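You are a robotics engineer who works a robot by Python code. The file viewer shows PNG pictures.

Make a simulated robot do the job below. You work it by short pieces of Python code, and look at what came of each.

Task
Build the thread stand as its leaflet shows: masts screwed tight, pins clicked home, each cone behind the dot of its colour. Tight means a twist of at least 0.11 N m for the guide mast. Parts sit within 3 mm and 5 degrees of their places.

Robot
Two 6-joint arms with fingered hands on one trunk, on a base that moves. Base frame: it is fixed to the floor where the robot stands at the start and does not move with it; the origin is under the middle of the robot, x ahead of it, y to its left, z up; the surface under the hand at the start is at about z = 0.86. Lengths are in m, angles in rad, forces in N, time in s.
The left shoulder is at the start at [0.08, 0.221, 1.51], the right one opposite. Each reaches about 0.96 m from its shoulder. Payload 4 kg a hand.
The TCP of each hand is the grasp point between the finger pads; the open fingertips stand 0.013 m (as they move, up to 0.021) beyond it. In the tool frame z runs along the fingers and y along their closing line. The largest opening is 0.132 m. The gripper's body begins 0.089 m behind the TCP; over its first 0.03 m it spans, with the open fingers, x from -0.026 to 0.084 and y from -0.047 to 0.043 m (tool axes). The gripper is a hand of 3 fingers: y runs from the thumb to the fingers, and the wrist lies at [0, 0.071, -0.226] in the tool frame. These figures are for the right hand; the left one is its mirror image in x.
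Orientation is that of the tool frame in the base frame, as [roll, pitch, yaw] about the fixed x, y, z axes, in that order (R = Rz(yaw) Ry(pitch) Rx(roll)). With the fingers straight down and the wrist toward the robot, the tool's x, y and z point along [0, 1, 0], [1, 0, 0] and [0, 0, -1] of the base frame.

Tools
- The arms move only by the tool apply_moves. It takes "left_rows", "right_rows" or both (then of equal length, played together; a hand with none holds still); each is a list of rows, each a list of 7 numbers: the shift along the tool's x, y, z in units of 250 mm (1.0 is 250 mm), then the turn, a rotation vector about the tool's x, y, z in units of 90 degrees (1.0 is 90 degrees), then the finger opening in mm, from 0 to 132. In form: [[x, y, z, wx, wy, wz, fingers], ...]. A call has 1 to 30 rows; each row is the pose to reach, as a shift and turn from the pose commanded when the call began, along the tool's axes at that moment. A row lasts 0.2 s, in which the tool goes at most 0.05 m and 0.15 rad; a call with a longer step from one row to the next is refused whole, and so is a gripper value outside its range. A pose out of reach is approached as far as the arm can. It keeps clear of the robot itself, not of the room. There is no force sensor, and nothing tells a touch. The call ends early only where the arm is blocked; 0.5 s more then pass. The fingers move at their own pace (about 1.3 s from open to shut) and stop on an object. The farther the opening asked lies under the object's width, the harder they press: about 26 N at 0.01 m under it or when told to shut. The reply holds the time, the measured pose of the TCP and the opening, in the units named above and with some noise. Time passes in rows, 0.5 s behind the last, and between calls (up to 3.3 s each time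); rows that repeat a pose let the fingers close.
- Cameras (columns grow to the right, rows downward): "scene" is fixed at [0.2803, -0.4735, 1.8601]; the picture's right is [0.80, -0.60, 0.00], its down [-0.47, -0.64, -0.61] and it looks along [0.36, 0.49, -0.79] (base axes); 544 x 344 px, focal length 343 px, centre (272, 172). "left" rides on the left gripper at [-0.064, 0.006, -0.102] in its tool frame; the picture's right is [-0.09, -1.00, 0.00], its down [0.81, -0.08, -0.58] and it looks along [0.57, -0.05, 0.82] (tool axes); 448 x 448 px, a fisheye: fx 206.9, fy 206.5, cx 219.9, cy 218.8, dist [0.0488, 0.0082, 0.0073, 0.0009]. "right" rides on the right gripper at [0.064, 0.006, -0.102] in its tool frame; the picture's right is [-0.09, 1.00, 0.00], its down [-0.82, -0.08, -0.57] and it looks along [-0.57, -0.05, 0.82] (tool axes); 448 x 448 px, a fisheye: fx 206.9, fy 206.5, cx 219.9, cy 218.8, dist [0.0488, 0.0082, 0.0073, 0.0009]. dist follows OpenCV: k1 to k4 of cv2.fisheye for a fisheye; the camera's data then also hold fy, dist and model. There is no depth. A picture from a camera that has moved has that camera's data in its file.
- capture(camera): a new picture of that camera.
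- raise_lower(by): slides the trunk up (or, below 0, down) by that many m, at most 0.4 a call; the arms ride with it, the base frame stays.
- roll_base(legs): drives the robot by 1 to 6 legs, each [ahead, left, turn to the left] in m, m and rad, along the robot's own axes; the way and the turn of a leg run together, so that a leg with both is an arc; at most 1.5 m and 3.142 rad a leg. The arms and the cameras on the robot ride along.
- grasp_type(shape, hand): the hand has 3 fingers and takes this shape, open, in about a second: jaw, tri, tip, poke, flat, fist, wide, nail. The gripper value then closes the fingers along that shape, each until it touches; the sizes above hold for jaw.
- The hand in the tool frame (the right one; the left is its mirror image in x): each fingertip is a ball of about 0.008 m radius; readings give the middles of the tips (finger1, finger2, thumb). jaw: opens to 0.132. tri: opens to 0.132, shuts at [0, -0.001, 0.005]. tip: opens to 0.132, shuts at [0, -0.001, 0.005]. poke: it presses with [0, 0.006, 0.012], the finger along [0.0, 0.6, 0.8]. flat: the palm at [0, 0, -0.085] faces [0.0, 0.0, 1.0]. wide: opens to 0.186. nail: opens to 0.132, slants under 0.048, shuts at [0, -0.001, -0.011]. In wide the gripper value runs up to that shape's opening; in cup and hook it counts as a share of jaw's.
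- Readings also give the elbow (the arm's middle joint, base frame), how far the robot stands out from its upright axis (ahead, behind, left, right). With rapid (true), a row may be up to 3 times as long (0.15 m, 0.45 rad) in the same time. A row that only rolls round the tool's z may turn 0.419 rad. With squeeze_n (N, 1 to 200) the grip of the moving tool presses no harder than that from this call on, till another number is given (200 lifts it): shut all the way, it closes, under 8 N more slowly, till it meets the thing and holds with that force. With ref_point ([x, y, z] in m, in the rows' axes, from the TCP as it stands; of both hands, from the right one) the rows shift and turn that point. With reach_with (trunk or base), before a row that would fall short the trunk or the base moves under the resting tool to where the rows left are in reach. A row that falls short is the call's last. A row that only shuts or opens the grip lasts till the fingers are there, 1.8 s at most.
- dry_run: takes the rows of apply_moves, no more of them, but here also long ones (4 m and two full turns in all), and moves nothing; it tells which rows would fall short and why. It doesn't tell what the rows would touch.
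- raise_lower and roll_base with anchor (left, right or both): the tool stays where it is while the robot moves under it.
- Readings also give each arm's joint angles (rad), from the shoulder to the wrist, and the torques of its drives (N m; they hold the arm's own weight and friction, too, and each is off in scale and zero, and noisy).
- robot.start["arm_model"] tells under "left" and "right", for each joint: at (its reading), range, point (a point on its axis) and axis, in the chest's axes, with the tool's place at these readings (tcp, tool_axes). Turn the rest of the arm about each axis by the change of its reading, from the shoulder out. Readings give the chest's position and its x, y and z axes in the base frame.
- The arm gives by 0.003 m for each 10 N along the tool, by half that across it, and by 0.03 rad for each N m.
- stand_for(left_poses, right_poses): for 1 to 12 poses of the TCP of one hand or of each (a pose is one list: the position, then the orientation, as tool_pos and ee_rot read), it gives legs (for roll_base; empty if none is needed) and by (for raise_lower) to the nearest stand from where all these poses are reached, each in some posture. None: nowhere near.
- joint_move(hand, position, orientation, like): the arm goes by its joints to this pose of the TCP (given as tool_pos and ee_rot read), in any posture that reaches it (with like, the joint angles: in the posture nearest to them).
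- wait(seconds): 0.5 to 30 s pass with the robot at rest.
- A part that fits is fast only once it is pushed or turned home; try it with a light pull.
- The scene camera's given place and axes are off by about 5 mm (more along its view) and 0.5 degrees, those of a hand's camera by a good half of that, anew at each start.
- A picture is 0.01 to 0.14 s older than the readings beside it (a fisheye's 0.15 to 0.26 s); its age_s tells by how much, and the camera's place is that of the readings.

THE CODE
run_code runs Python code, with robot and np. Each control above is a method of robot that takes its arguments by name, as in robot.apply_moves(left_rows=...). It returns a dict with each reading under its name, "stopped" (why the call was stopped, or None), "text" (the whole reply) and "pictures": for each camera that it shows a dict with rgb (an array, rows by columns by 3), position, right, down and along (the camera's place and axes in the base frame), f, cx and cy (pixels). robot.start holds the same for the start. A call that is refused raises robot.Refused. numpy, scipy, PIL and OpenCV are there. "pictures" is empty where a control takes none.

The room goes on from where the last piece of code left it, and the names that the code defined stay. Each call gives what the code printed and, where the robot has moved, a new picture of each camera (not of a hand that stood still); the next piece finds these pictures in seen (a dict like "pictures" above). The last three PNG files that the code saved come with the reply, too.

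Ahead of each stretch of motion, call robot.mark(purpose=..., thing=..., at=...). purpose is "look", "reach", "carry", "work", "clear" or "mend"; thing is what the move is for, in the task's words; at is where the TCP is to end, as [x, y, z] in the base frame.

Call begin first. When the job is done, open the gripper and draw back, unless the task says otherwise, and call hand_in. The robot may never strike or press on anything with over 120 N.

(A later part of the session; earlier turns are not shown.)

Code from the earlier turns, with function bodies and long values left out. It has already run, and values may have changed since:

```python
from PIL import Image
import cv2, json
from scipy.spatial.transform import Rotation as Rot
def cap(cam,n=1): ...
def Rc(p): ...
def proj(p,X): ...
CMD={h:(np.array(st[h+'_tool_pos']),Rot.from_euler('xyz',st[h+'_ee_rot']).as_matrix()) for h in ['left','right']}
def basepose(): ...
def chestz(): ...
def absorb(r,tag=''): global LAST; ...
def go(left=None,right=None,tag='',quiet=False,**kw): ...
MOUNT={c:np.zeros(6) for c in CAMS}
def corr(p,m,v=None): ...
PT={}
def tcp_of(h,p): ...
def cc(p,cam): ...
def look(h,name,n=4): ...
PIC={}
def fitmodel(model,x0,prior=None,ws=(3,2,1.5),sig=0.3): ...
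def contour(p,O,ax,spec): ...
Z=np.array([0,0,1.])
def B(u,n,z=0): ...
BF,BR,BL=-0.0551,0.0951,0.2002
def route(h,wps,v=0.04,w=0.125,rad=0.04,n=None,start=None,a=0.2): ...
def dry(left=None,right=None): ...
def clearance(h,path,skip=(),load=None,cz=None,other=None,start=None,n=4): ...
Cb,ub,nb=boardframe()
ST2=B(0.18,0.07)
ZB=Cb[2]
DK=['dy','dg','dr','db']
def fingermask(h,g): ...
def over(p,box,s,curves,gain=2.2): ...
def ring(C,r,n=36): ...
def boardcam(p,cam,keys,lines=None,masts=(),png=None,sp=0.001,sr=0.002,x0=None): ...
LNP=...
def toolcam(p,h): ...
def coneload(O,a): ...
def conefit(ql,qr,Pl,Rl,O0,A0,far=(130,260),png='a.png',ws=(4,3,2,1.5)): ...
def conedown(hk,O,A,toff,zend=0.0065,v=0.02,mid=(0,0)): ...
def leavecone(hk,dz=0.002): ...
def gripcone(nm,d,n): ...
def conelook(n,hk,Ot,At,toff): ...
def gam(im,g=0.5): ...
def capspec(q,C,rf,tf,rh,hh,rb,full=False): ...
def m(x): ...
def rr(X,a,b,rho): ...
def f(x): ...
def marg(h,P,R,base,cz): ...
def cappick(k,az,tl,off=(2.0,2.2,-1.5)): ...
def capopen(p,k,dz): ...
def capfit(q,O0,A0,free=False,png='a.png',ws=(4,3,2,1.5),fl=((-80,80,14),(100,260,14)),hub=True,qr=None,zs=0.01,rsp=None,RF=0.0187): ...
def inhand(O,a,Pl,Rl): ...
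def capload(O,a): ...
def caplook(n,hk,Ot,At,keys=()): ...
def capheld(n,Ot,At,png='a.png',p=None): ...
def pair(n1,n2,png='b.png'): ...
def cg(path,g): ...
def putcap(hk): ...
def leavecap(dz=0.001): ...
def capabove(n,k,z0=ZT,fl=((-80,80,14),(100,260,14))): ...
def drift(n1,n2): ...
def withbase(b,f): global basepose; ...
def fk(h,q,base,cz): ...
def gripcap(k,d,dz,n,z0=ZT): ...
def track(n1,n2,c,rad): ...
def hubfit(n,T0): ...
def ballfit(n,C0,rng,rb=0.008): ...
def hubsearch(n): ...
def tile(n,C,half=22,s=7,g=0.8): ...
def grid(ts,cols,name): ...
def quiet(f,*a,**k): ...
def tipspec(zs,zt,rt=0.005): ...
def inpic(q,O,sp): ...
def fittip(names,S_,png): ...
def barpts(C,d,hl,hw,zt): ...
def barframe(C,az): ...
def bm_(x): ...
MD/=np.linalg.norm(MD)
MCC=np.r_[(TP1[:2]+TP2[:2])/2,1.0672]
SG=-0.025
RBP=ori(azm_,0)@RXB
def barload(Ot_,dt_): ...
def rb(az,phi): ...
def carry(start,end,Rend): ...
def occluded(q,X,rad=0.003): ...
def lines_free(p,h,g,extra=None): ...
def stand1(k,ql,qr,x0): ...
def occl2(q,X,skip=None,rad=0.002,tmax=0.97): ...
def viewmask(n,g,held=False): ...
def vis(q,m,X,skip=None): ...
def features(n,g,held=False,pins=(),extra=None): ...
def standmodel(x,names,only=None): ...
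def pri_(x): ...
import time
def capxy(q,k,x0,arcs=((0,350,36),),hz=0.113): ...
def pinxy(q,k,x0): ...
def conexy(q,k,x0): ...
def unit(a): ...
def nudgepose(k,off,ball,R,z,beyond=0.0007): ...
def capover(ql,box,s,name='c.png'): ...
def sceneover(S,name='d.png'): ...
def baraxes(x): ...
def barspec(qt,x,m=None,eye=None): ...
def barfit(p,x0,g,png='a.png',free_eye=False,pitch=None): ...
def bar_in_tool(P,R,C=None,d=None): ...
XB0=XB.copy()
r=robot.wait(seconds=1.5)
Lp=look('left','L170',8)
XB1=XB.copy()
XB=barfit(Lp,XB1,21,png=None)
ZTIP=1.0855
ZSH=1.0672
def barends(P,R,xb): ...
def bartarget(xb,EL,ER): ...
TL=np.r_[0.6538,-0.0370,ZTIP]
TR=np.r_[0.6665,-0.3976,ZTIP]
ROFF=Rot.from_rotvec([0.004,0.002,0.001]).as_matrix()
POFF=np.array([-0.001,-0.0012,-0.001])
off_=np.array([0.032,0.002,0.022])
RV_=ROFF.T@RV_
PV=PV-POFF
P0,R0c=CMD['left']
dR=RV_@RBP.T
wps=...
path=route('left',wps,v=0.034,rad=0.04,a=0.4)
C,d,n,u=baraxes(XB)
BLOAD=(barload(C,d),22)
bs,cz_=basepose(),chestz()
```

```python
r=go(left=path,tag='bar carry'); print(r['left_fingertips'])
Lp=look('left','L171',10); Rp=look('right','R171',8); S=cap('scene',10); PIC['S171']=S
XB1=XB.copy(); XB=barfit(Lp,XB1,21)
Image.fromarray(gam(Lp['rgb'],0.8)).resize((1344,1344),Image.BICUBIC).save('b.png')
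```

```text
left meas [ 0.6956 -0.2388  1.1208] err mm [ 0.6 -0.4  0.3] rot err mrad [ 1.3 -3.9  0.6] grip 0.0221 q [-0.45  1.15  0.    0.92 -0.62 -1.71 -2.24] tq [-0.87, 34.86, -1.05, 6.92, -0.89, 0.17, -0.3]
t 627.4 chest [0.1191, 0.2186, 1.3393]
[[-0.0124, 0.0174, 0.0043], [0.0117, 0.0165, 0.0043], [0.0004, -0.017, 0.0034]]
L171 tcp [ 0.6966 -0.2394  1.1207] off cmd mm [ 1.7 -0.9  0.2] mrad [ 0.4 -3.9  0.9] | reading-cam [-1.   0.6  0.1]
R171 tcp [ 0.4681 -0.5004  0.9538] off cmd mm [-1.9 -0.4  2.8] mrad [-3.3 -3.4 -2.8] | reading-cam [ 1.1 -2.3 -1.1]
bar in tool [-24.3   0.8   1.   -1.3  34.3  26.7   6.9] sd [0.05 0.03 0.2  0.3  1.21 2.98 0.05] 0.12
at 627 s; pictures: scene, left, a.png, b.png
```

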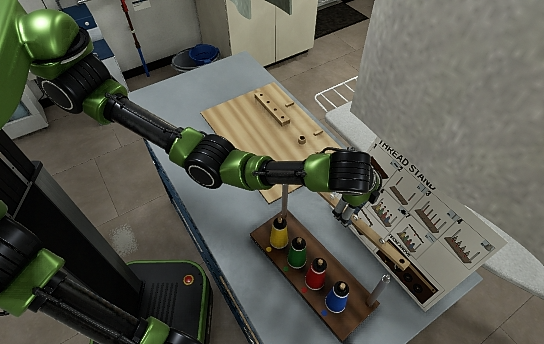

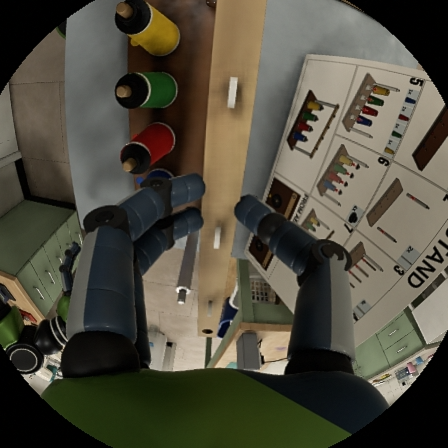

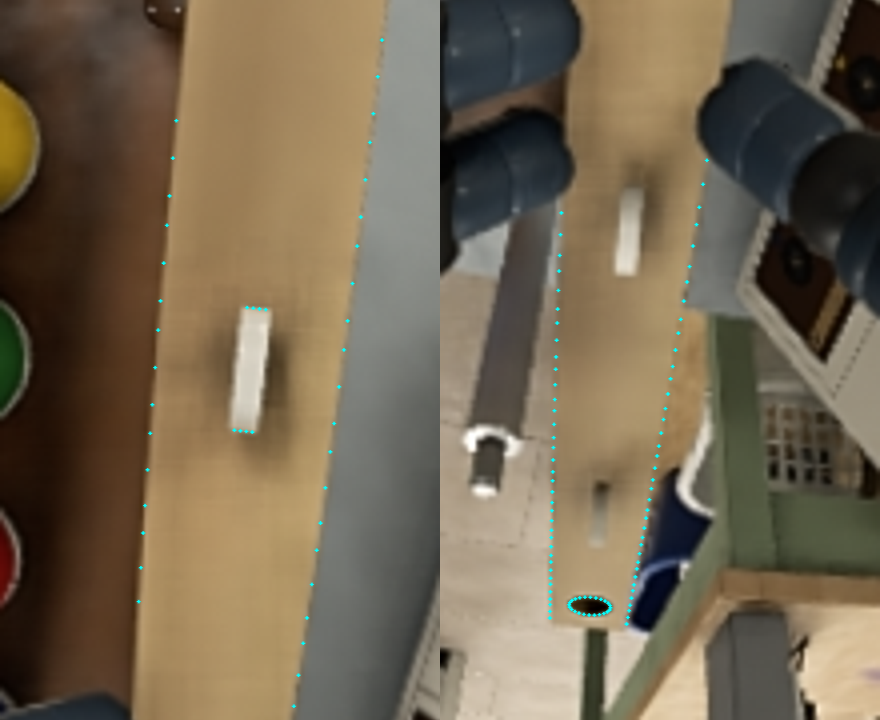

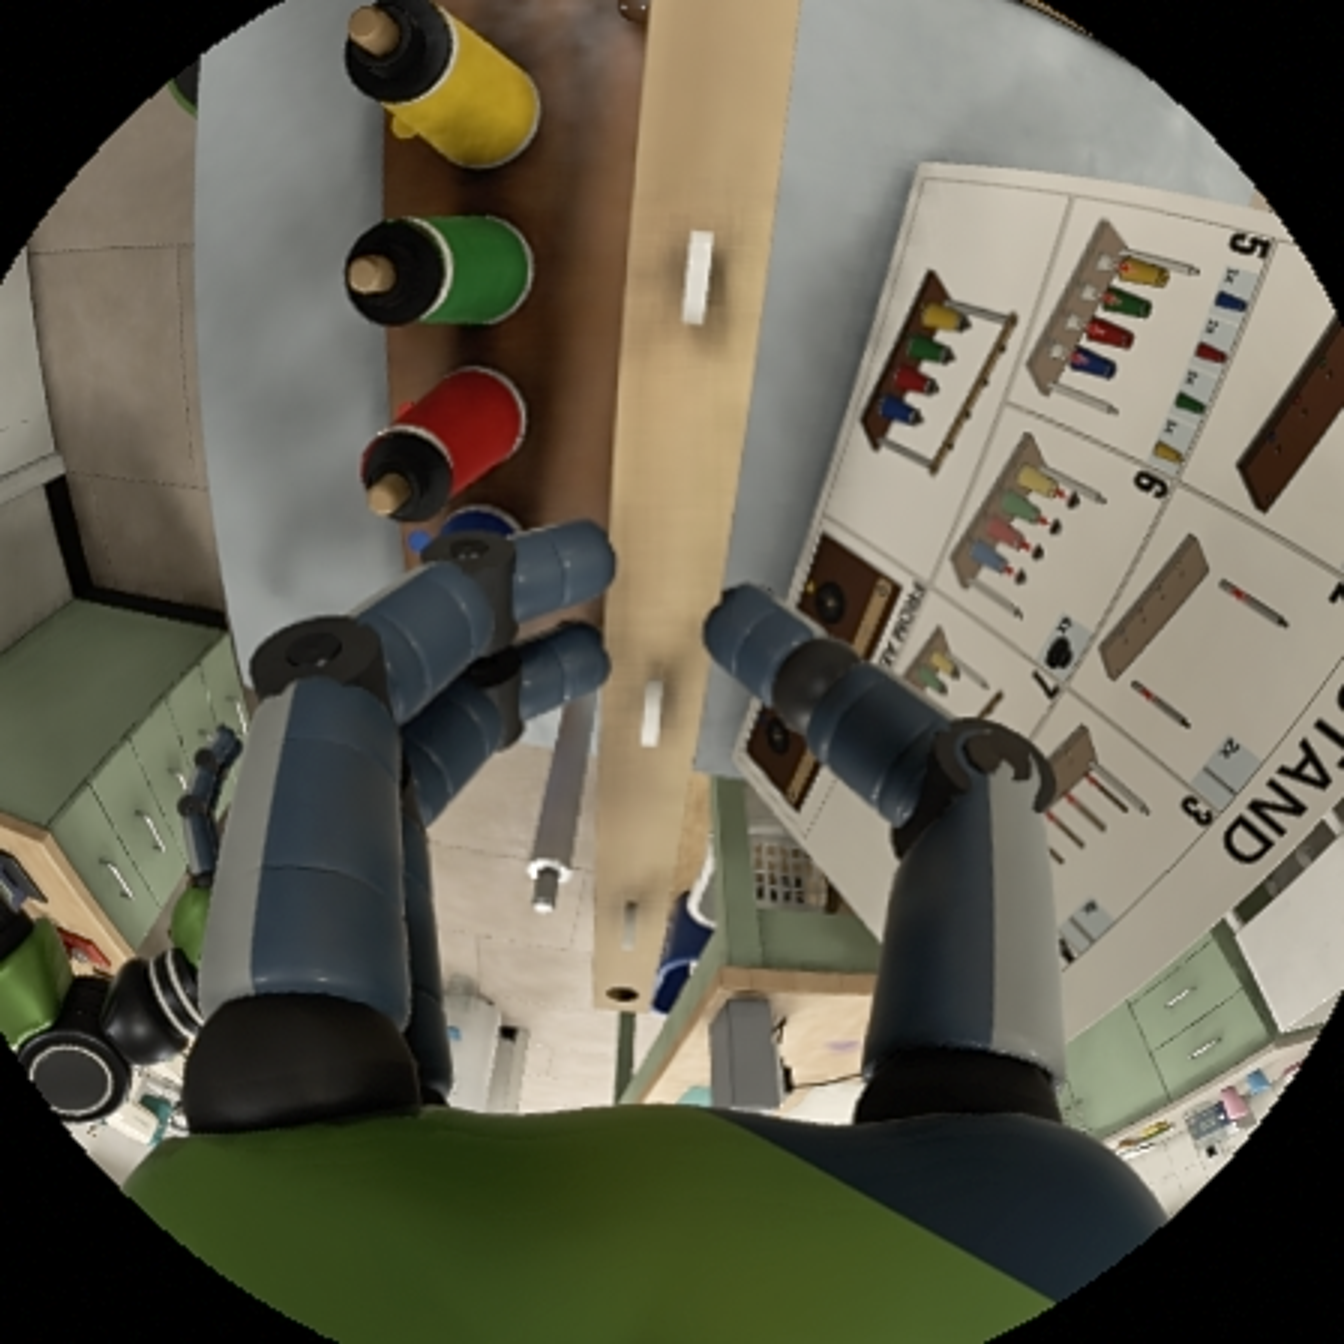

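```python
def barmask(p,xb):
    qt=toolcam(p,'left'); C,d,n,u=baraxes(xb); t=np.linspace(-0.197,0.12,60)[:,None]
    poly=np.vstack([proj(qt,C+t*d+0.0125*n),proj(qt,C+t[::-1]*d-0.0125*n)]); m=np.zeros((448,448),np.uint8); cv2.fillPoly(m,[poly.round().astype(np.int32)],1); return m
FOOT0={'h0':[0.0001,0.0012],'h1':[0.0008,0.0008],'h2':[-0.001,0.0005],'h3':[0,0.]}
def camfit2(p,xb,png='b.png',usemast=True,caps=('h0','h1','h2'),off0=None,sp_=0.0012):
    q0=cc(p,'left'); m=(fingermask('left',22).astype(np.uint8)|barmask(p,xb)); m=m.astype(np.uint8)
    def keep(O,specs,skip=None):
        out=[]
        for s in specs:
            uv=contour(q0,O,Z,[s])[0].round().astype(int)
            if (uv>3).all() and (uv<444).all() and not m[uv[:,1],uv[:,0]].any(): out.append(s)
        return out
    ln=[]
    for u_ in np.arange(-0.195,0.19,0.008):
        a,b=B(u_,BF),B(u_+0.006,BF); uv=proj(q0,[a,b]).round().astype(int)
        if (uv>3).all() and not m[uv[:,1],uv[:,0]].any() and not occl2(q0,a,rad=0.001) and not occl2(q0,b,rad=0.001): ln.append(('l',a,b,3))
    AXR=np.r_[(TR[:2]-ST2[:2])/0.195,1]
    ms_=keep(ST2,[('s',h0,0.009,h0+0.012,0.009,s,3) for h0 in np.arange(0.03,0.17,0.02) for s in(1,-1)]+[('s',0.189,0.005,0.199,0.005,s,6) for s in(1,-1)]+[('c',ZSH-ZB,0.005,-50,50,5)]) if usemast else []
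    cp={k:keep(PT[k],[('c',0.113,0.019,a,a+20,3) for a in range(100,250,30)]+[('c',0.110,0.019,a,a+20,3) for a in range(-55,45,30)]) for k in caps}
    ft={k:keep(PT[k],[('c',0.002,0.0285,a,a+15,3) for a in range(-70,60,20)]) for k in caps}
    def mod(x):
        q=corr(p,MOUNT['left'],x[:6]); o=[(q,Cb,Z,ln)]
        if ms_: o.append((q,ST2,AXR,ms_))
        for i,k in enumerate(caps):
            if cp[k]: o.append((q,PT[k]+np.r_[x[6+4*i:8+4*i],0],Z,cp[k]))
            if ft[k]: o.append((q,PT[k]+np.r_[x[8+4*i:10+4*i],0],Z,ft[k]))
        return o
    xm=np.r_[Rc(p).T@np.array([-0.0016,-0.0003,0]),0,0,0,np.concatenate([np.r_[0,0,FOOT0[k]] for k in caps]) if off0 is None else off0]
    sg=np.r_[[sp_]*3,[.002]*3,[0.0008 if off0 is None else 0.0002]*(4*len(caps))]
    x,sd,e=fitmodel(mod,xm,prior=lambda x:(x-xm)/sg,ws=(2.5,1.5,1.2))
    q=corr(p,MOUNT['left'],x[:6]); P,R=tcp_of('left',corr(p,np.zeros(6),x[:6]))
    print('d',(x[:6]*1000).round(1),'sd',(sd[:6]*1000).round(1),'err',round(e,2),'tcp-cmd',((P-CMD['left'][0])*1000).round(1),'mrad',(Rot.from_matrix(R@CMD['left'][1].T).as_rotvec()*1000).round(1)); print(' caps/feet',(x[6:].reshape(-1,4)*1000).round(1).tolist())
    if png:
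        im=np.array(Image.fromarray(gam(p['rgb'][:340,90:300],0.8)).resize((840,1360),Image.BICUBIC))
        for mm in mod(x):
            for u_ in (((contour(*mm)[0]+.5-[90,0])*4-.5)*16).round().astype(int): cv2.circle(im,tuple(map(int,u_)),20,(0,255,255),-1,cv2.LINE_AA,4)
        Image.fromarray(np.hstack([im[:680],im[680:]])).save(png)
    return q,P,R,x
t0=time.time(); ql,Pl,Rl,xc171=camfit2(Lp,XB); print(time.time()-t0)
EL,ER=barends(Pl,Rl,XB); print('left hole - tip',((EL-TL)*1000).round(1),'right hole - tip',((ER-TR)*1000).round(1))
qs=cc(S,'scene'); u=proj(qs,TR)[0].round().astype(int)
C,d,n,u_=baraxes(XB); Cw,dw_=Pl+Rl@C,Rl@d
t=np.linspace(-0.195,0.195,80)[:,None]; nw=Rl@n
bp=np.vstack([Cw+t*dw_+0.011*nw,Cw+t*dw_-0.011*nw,ring(Cw-0.18*dw_,0.0057,14),ring(Cw+0.18*dw_,0.0057,14)])
Image.fromarray(over(dict(qs,rgb=gam(qs['rgb'],0.8)),(u[0]-40,u[1]-50,u[0]+40,u[1]+25),12,[(bp,(0,255,255)),(ring(TR,0.005,12),(255,0,0)),(ring(np.r_[TR[:2],ZSH],0.009,16),(255,255,0))],1.0)).save('c.png')
Image.fromarray(gam(Lp['rgb'][80:170,280:350],0.8)).rotate(105,Image.BICUBIC,expand=True).resize((1000,850),Image.BICUBIC).save('d.png')
```

```text
d [-1.1 -0.5  2.3  0.   1.  -3.3] sd [0.3 0.5 0.4 1.5 1.2 0.6] err 0.1 tcp-cmd [ 0.7 -1.9 -2. ] mrad [ 0.3 -2.9  4.2]
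 caps/feet [[0.2, -0.4, -1.4, 1.9], [0.2, -0.2, 0.0, 0.9], [0.9, 0.7, -1.8, 0.9]]
36.5669264793396
left hole - tip [33.4  0.7 18.7] right hole - tip [34.4  1.6 22.4]
at 627 s; pictures: b.png, c.png, d.png
```

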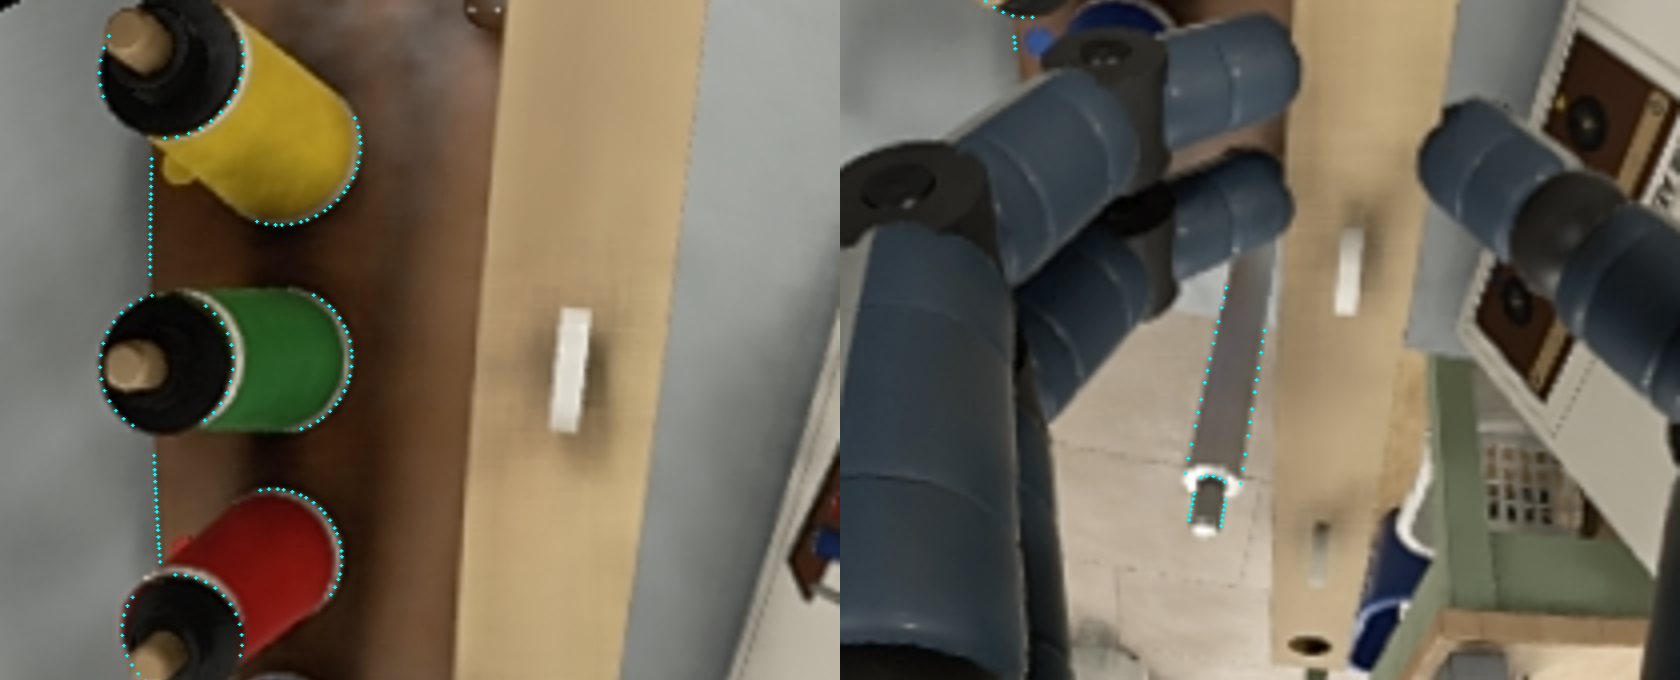

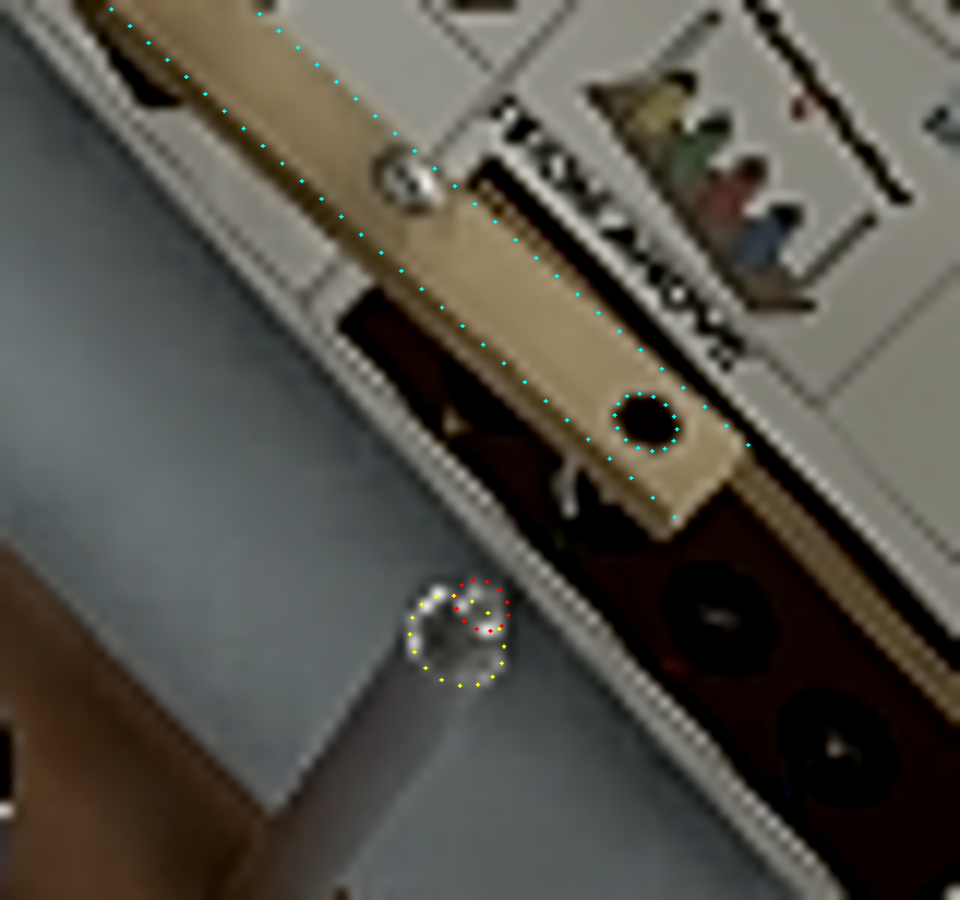

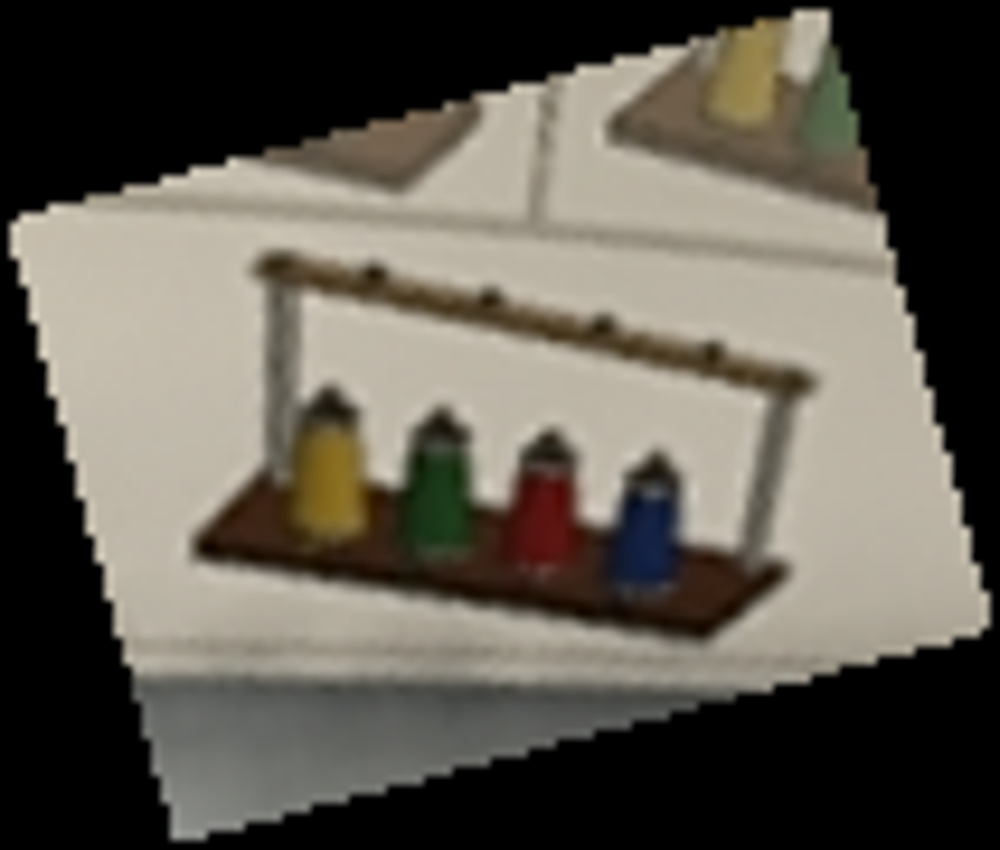

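```python
def barstep(Pl,Rl,xb,dzL,dzR,dxy=(0,0)):
    o=np.r_[dxy,0]; Pt,Rt=bartarget(xb,TL+o+Z*dzL,TR+o+Z*dzR); P0,R0c=CMD['left']; D=Rt@Rl.T
    D=Rot.from_rotvec(Rot.from_matrix(D).as_rotvec()-MD*(Rot.from_matrix(D).as_rotvec()@MD)).as_matrix()   # leave the roll about the bar alone
    C,d,n,u=baraxes(xb); Pt=(TL+TR)/2+o+Z*(dzL+dzR)/2-D@Rl@(C-0.012*u)
    print('step mm',((Pt-Pl)*1000).round(1),'mrad',(Rot.from_matrix(D).as_rotvec()*1000).round(1)); return P0+Pt-Pl,D@R0c
P1,R1=barstep(Pl,Rl,XB,0.0045,0.0040)
P0,R0c=CMD['left']; mid=P0+(P1-P0)*np.array([0.8,0.8,0.45])
path=route('left',[(mid,R1,10),(P1,R1,10)],v=0.011,rad=0.008,a=0.5); print(len(path))
r=go(left=path,tag='bar hover'); print(r['left_fingertips'])
Lp=look('left','L172',10); Rp=look('right','R172',10); S=cap('scene',12); PIC['S172']=S
XB1=XB.copy(); XB=barfit(Lp,XB1,21,png=None)
ql,Pl,Rl,xc172=camfit2(Lp,XB,usemast=False,off0=xc171[6:])
EL,ER=barends(Pl,Rl,XB); print('left hole - tip',((EL-TL)*1000).round(1),'right hole - tip',((ER-TR)*1000).round(1))
def barcurves(P,R,xb):
    C,d,n,u=baraxes(xb); Cw,dw,nw,uw=P+R@C,R@d,R@n,R@u; t=np.linspace(-0.195,0.195,100)[:,None]; e=np.linspace(-0.011,0.011,6)[:,None]
    top=np.vstack([Cw+t*dw+0.011*nw,Cw+t*dw-0.011*nw,Cw+0.195*dw+e*nw,Cw-0.195*dw+e*nw]); holes=np.vstack([ring(Cw-0.18*dw,0.0057,14),ring(Cw+0.18*dw,0.0057,14)])
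    return top,top-0.012*uw,holes
def barviews(P,R,xb,S,Rp):
    top,bot,holes=barcurves(P,R,xb); qs=cc(S,'scene'); ims=[]
    for T in (TL,TR):
        u=proj(qs,T)[0].round().astype(int)
        ims.append(over(dict(qs,rgb=gam(qs['rgb'],0.8)),(u[0]-20,u[1]-22,u[0]+20,u[1]+22),16,[(np.vstack([top,holes]),(0,255,255)),(ring(np.r_[T[:2],ZSH],0.009,16),(255,255,0))],1.0))
    Image.fromarray(np.hstack(ims)).save('c.png')
    qr,_,_=quiet(boardcam,Rp,'right',DK,LNP); u=proj(qr,TL)[0].round().astype(int)
    a=over(dict(qr,rgb=gam(qr['rgb'],0.7)),(u[0]-40,u[1]-30,u[0]+25,u[1]+18),12,[],1.0); b=over(dict(qr,rgb=gam(qr['rgb'],0.7)),(u[0]-40,u[1]-30,u[0]+25,u[1]+18),12,[(bot,(0,255,255)),(ring(TL,0.005,12),(255,0,0)),(ring(np.r_[TL[:2],ZSH],0.009,16),(255,255,0))],1.0)
    Image.fromarray(np.hstack([a[::-1,::-1],b[::-1,::-1]])).save('d.png'); return qr
qr=barviews(Pl,Rl,XB,S,Rp)
```

```text
step mm [-33.9  -1.3 -16.6] mrad [11.6  0.4 -2.8]
6
left meas [ 0.6621 -0.2402  1.1043] err mm [ 1.1 -0.5  0.4] rot err mrad [ 1.7 -3.   1.4] grip 0.0221 q [-0.5   1.08  0.    1.01 -0.64 -1.76 -2.22] tq [-1.56, 33.34, -0.81, 6.91, -0.89, 0.12, -0.26]
t 629.1 chest [0.119, 0.2186, 1.3393]
[[-0.0124, 0.0174, 0.0043], [0.0117, 0.0165, 0.0043], [0.0004, -0.017, 0.0034]]
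L172 tcp [ 0.6622 -0.2396  1.1031] off cmd mm [ 1.2  0.1 -0.8] mrad [ 3.5 -5.5  3.2] | reading-cam [-0.1 -0.6  1.2]
R172 tcp [ 0.4681 -0.5005  0.9538] off cmd mm [-1.9 -0.5  2.8] mrad [-3.3 -3.4 -2.8] | reading-cam [ 1.1 -2.3 -1.1]
bar in tool [-24.3   0.8   0.9  -1.4  34.6  27.1   6.9] sd [0.05 0.02 0.19 0.29 1.14 2.98 0.05] 0.1
d [-0.8  0.1  1.8  0.  -0.4 -3.9] sd [0.3 0.4 0.4 1.3 1.  1. ] err 0.08 tcp-cmd [ 0.5 -1.  -2.3] mrad [ 3.3 -3.   6.3]
 caps/feet [[0.1, -0.5, -1.2, 1.9], [0.1, -0.2, 0.2, 0.9], [0.7, 0.8, -1.8, 1.0]]
left hole - tip [-0.7  0.4  5. ] right hole - tip [0.1 1.3 3.5]
at 629 s; pictures: scene, left, b.png, c.png, d.png
```

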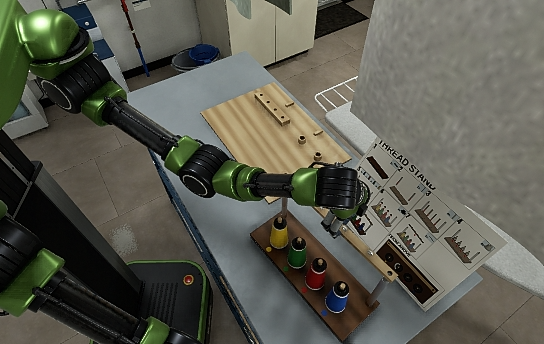

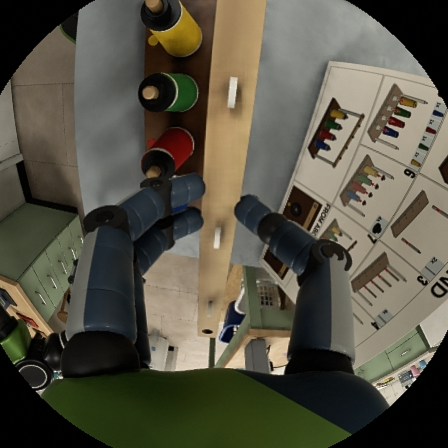

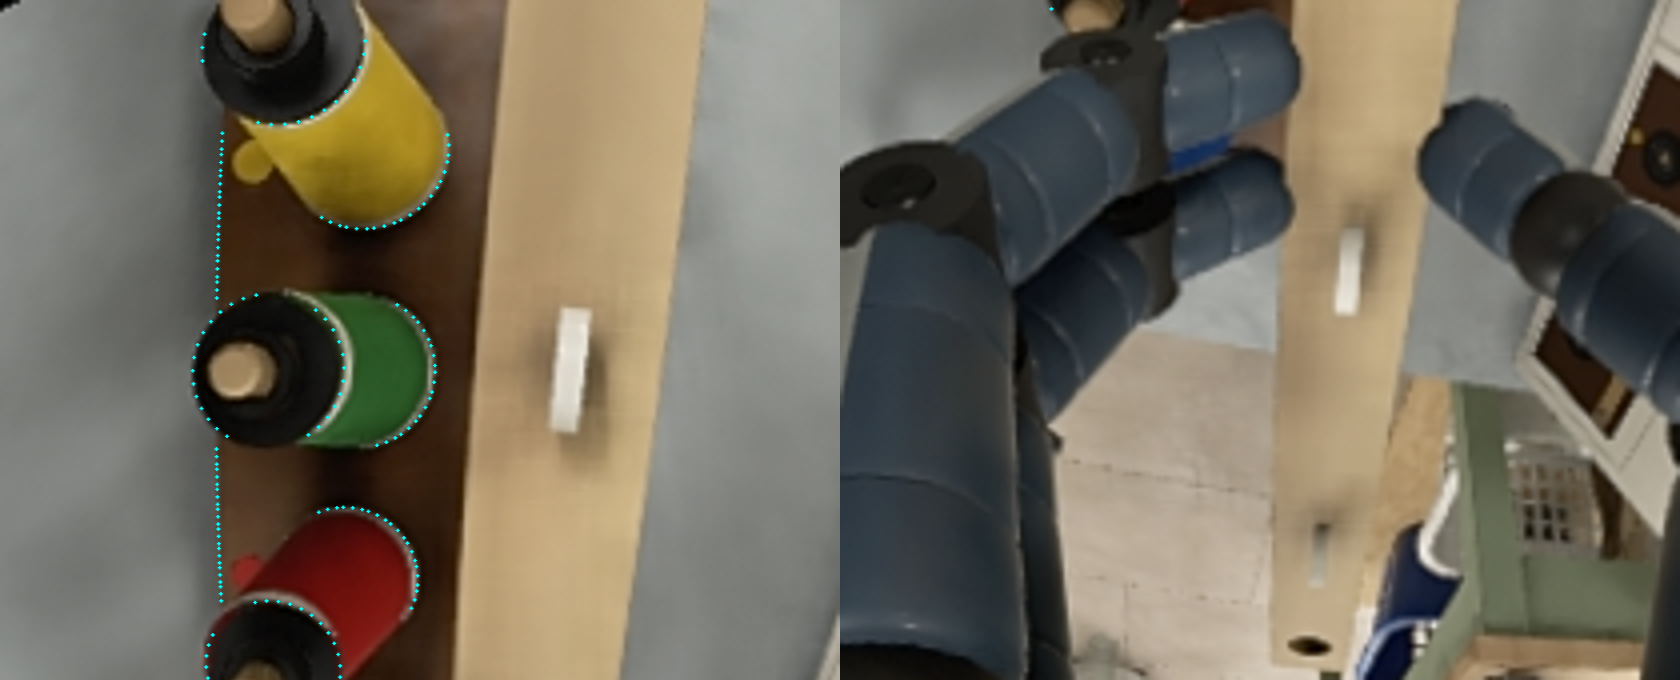

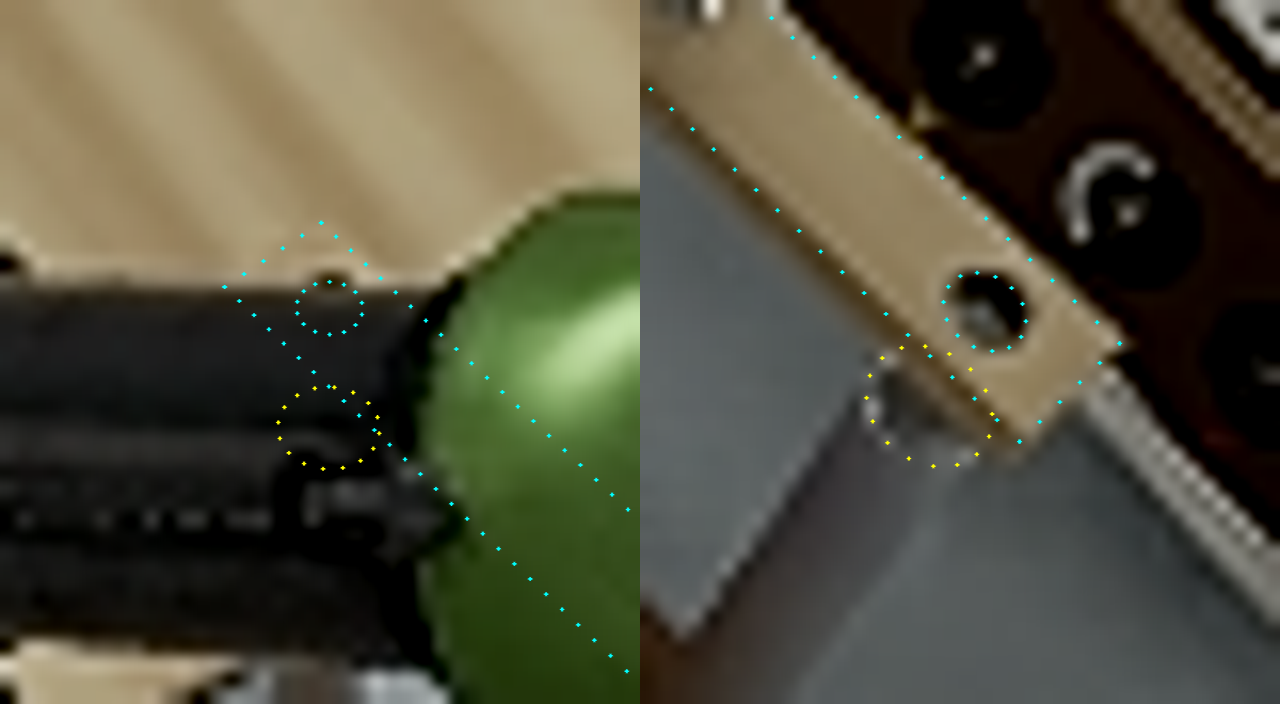

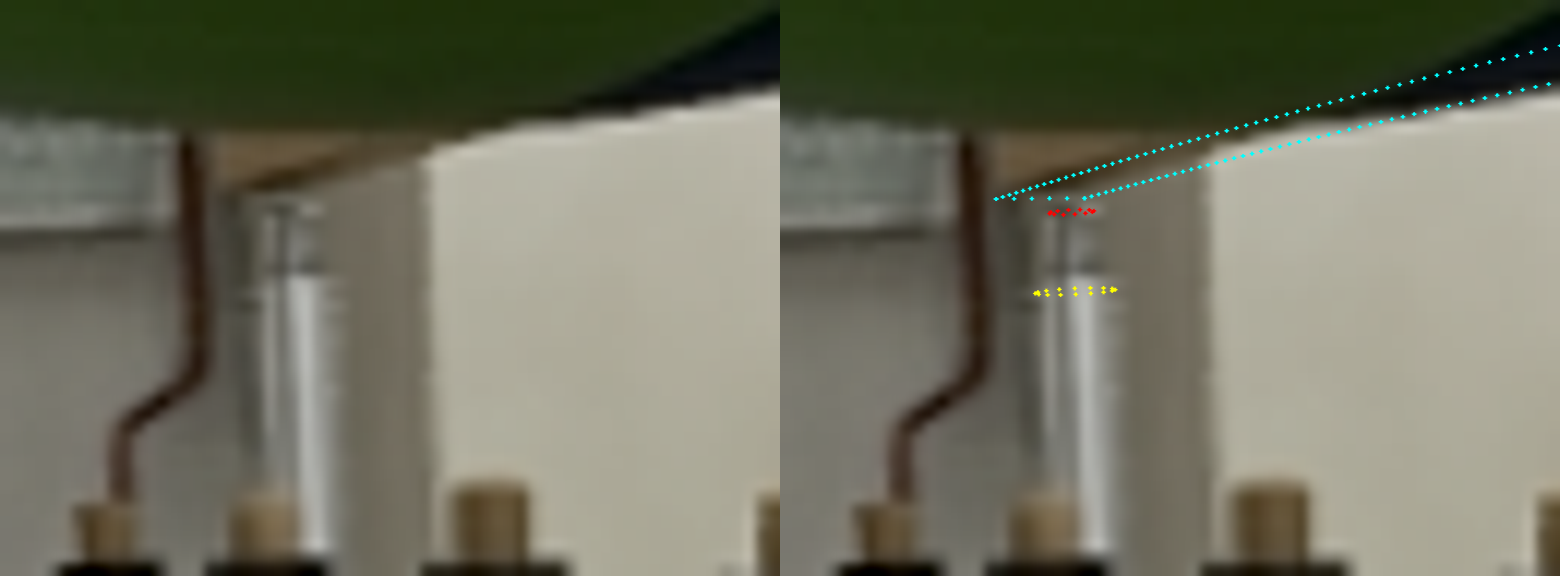

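```python
P0,R0c=CMD['left']; lat=np.array([0.0003,-0.0006,0])
path=[(P0+lat*min(1,d/3.5)-Z*d/1000,R0c,10) for d in (1.5,3.5,5.5,7.5,10,12)]
r=go(left=path,tag='bar on tips'); print(r['left_fingertips'])
Lp=look('left','L173',10); Rp=look('right','R173',10); S=cap('scene',12); PIC['S173']=S
XB1=XB.copy(); XB=barfit(Lp,XB1,21,png=None)
ql,Pl,Rl,xc173=camfit2(Lp,XB,usemast=False,off0=xc171[6:],png=None)
EL,ER=barends(Pl,Rl,XB); print('left hole - tip',((EL-TL)*1000).round(1),'right hole - tip',((ER-TR)*1000).round(1))
qr=barviews(Pl,Rl,XB,S,Rp)
```

```text
left meas [ 0.661  -0.2401  1.0921] err mm [-0.3  0.2  0.2] rot err mrad [ 1.7 -3.   1.4] grip 0.0221 q [-0.5   1.06  0.    1.   -0.64 -1.75 -2.21] tq [-1.21, 33.29, -1.0, 6.55, -0.83, 0.24, -0.23]
t 630.7 chest [0.119, 0.2185, 1.3393]
[[-0.0124, 0.0174, 0.0043], [0.0117, 0.0165, 0.0043], [0.0004, -0.017, 0.0034]]
L173 tcp [ 0.6619 -0.2419  1.0902] off cmd mm [ 0.6 -1.5 -1.7] mrad [ 1.2 -2.9  4. ] | reading-cam [-0.9  1.8  1.9]
R173 tcp [ 0.468  -0.5005  0.9537] off cmd mm [-2.  -0.5  2.7] mrad [-3.2 -3.4 -2.9] | reading-cam [ 1.2 -2.3 -1. ]
bar in tool [-24.3   0.8   0.9  -1.4  34.4  27.5   6.9] sd [0.05 0.02 0.19 0.29 1.14 2.98 0.05] 0.11
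d [-0.5 -0.3  0.1  1.   0.8 -1.7] sd [0.3 0.4 0.3 1.3 1.  0.9] err 0.1 tcp-cmd [ 0.1 -1.2 -2. ] mrad [ 2.2 -2.5  5.8]
 caps/feet [[0.2, -0.5, -1.3, 1.9], [0.2, -0.3, 0.1, 0.9], [0.8, 1.0, -1.8, 0.9]]
left hole - tip [-0.6 -0.3 -6.9] right hole - tip [-0.1  0.5 -8.1]
at 631 s; pictures: scene, left, c.png, d.png
```

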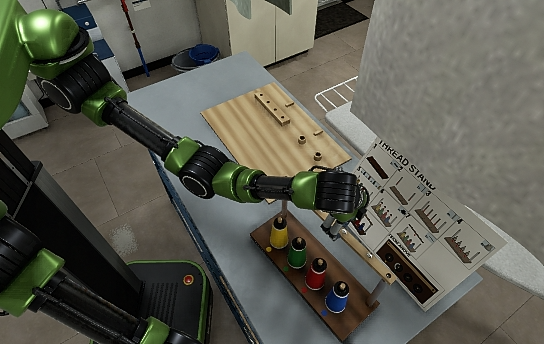

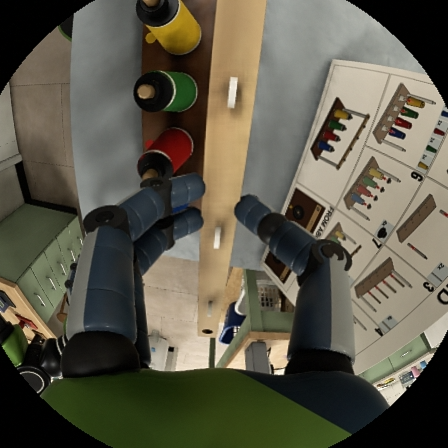

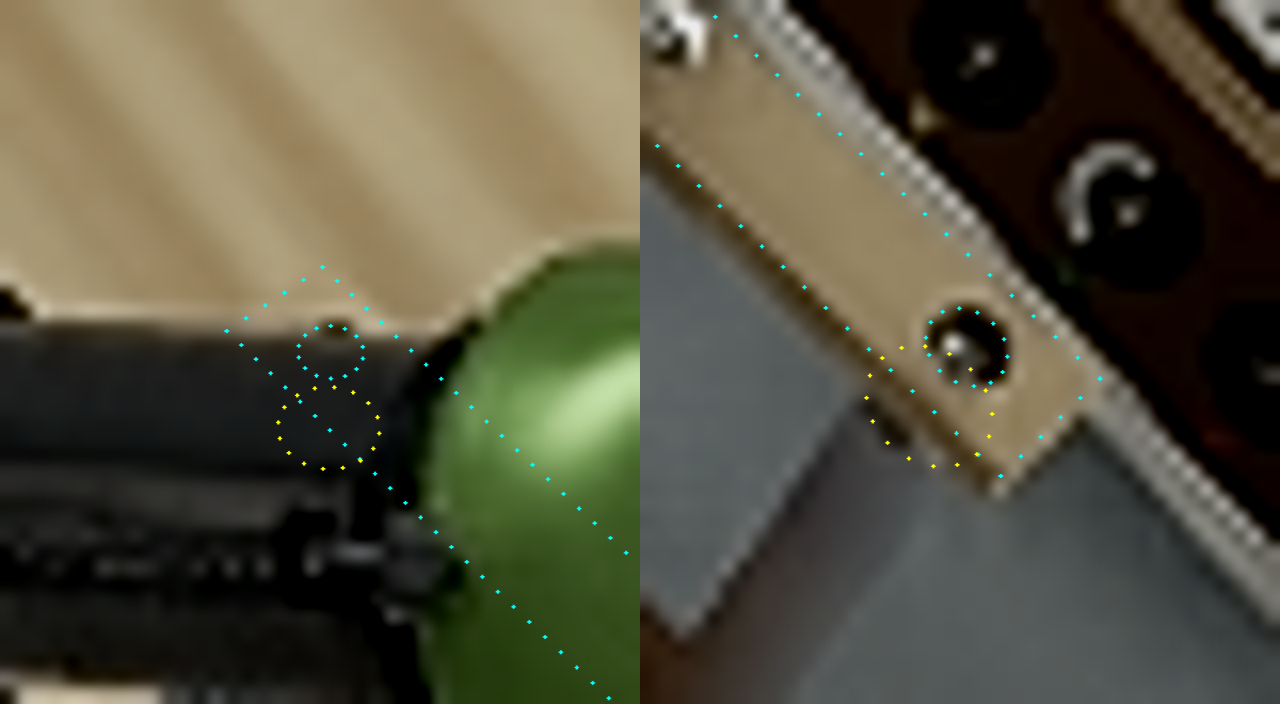

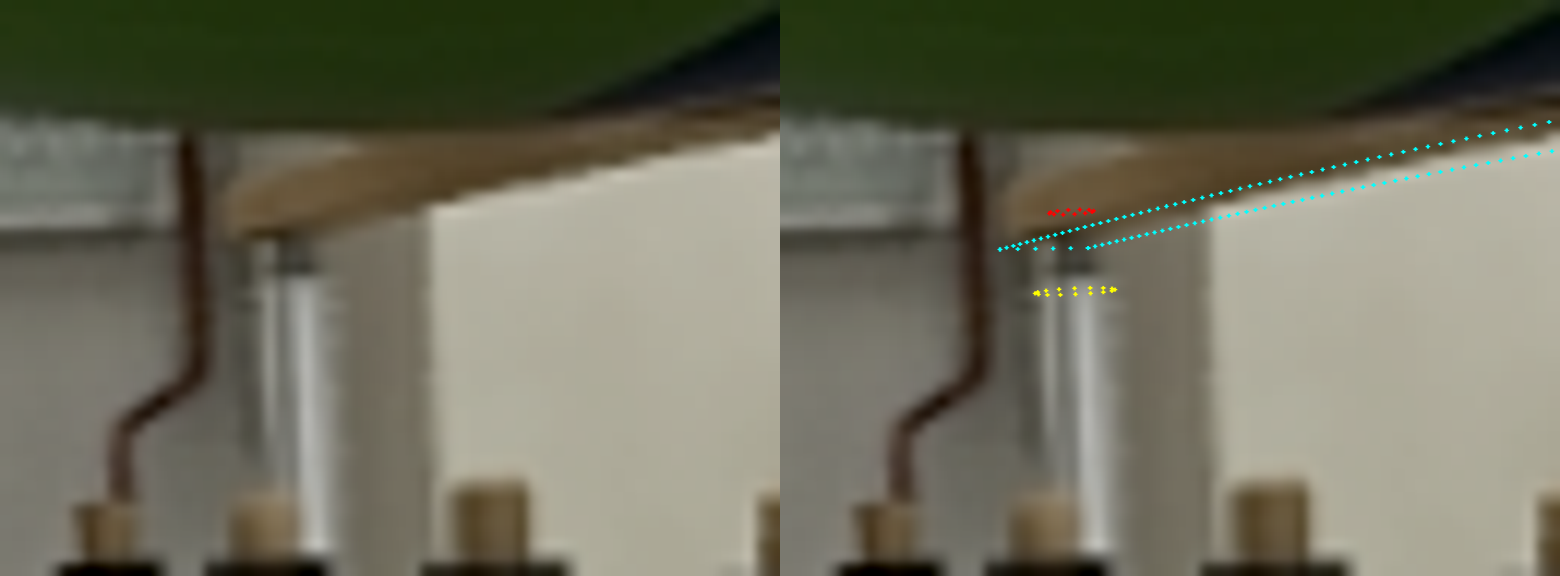

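```python
P0,R0c=CMD['left']
path=[(P0-Z*d/1000,R0c,10) for d in (3,6.5,9,10.5,11.2)]
r=go(left=path,tag='bar seat'); print(r['left_fingertips'])
Lp=look('left','L174',10); Rp=look('right','R174',10); S=cap('scene',12); PIC['S174']=S
XB1=XB.copy(); XB=barfit(Lp,XB1,21,png=None)
ql,Pl,Rl,xc174=camfit2(Lp,XB,usemast=False,off0=xc171[6:],png=None)
EL,ER=barends(Pl,Rl,XB); print('left hole - tip',((EL-TL)*1000).round(1),'right hole - tip',((ER-TR)*1000).round(1))
qr=barviews(Pl,Rl,XB,S,Rp)
Image.fromarray(gam(Lp['rgb'][305:350,185:230],0.8)).resize((720,720),Image.BICUBIC).save('b.png')
```

```text
left meas [ 0.6614 -0.24    1.0826] err mm [0.1 0.3 1.9] rot err mrad [ 1.7 -3.   1.4] grip 0.0221 q [-0.5   1.05  0.    1.01 -0.64 -1.74 -2.2 ] tq [-1.65, 32.66, -0.81, 6.89, -0.87, 0.25, -0.29]
t 631.9 chest [0.1189, 0.2186, 1.3393]
[[-0.0112, 0.016, 0.0038], [0.0119, 0.0164, 0.0043], [0.0004, -0.017, 0.0034]]
L174 tcp [ 0.6621 -0.2398  1.0804] off cmd mm [ 0.7  0.5 -0.3] mrad [ 2.5 -2.8  3.9] | reading-cam [-0.7 -0.2  2.2]
R174 tcp [ 0.468  -0.5005  0.9538] off cmd mm [-2.  -0.5  2.8] mrad [-3.3 -3.5 -2.8] | reading-cam [ 1.2 -2.3 -1.1]
bar in tool [-24.3   0.5   0.8   2.9  27.4  27.6   6.9] sd [0.05 0.02 0.18 0.29 1.12 2.98 0.05] 0.11
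d [-1.3  0.7  1.1 -0.1  0.5 -2.3] sd [0.3 0.4 0.3 1.3 1.  1. ] err 0.1 tcp-cmd [-0.3 -0.9 -0.7] mrad [ 2.3 -1.9  6.1]
 caps/feet [[0.2, -0.5, -1.3, 1.9], [0.2, -0.3, 0.1, 1.0], [0.7, 1.0, -1.7, 0.9]]
left hole - tip [ -0.    0.1 -15.6] right hole - tip [ -0.9   0.9 -19.3]
at 632 s; pictures: scene, left, c.png, d.png, b.png
```

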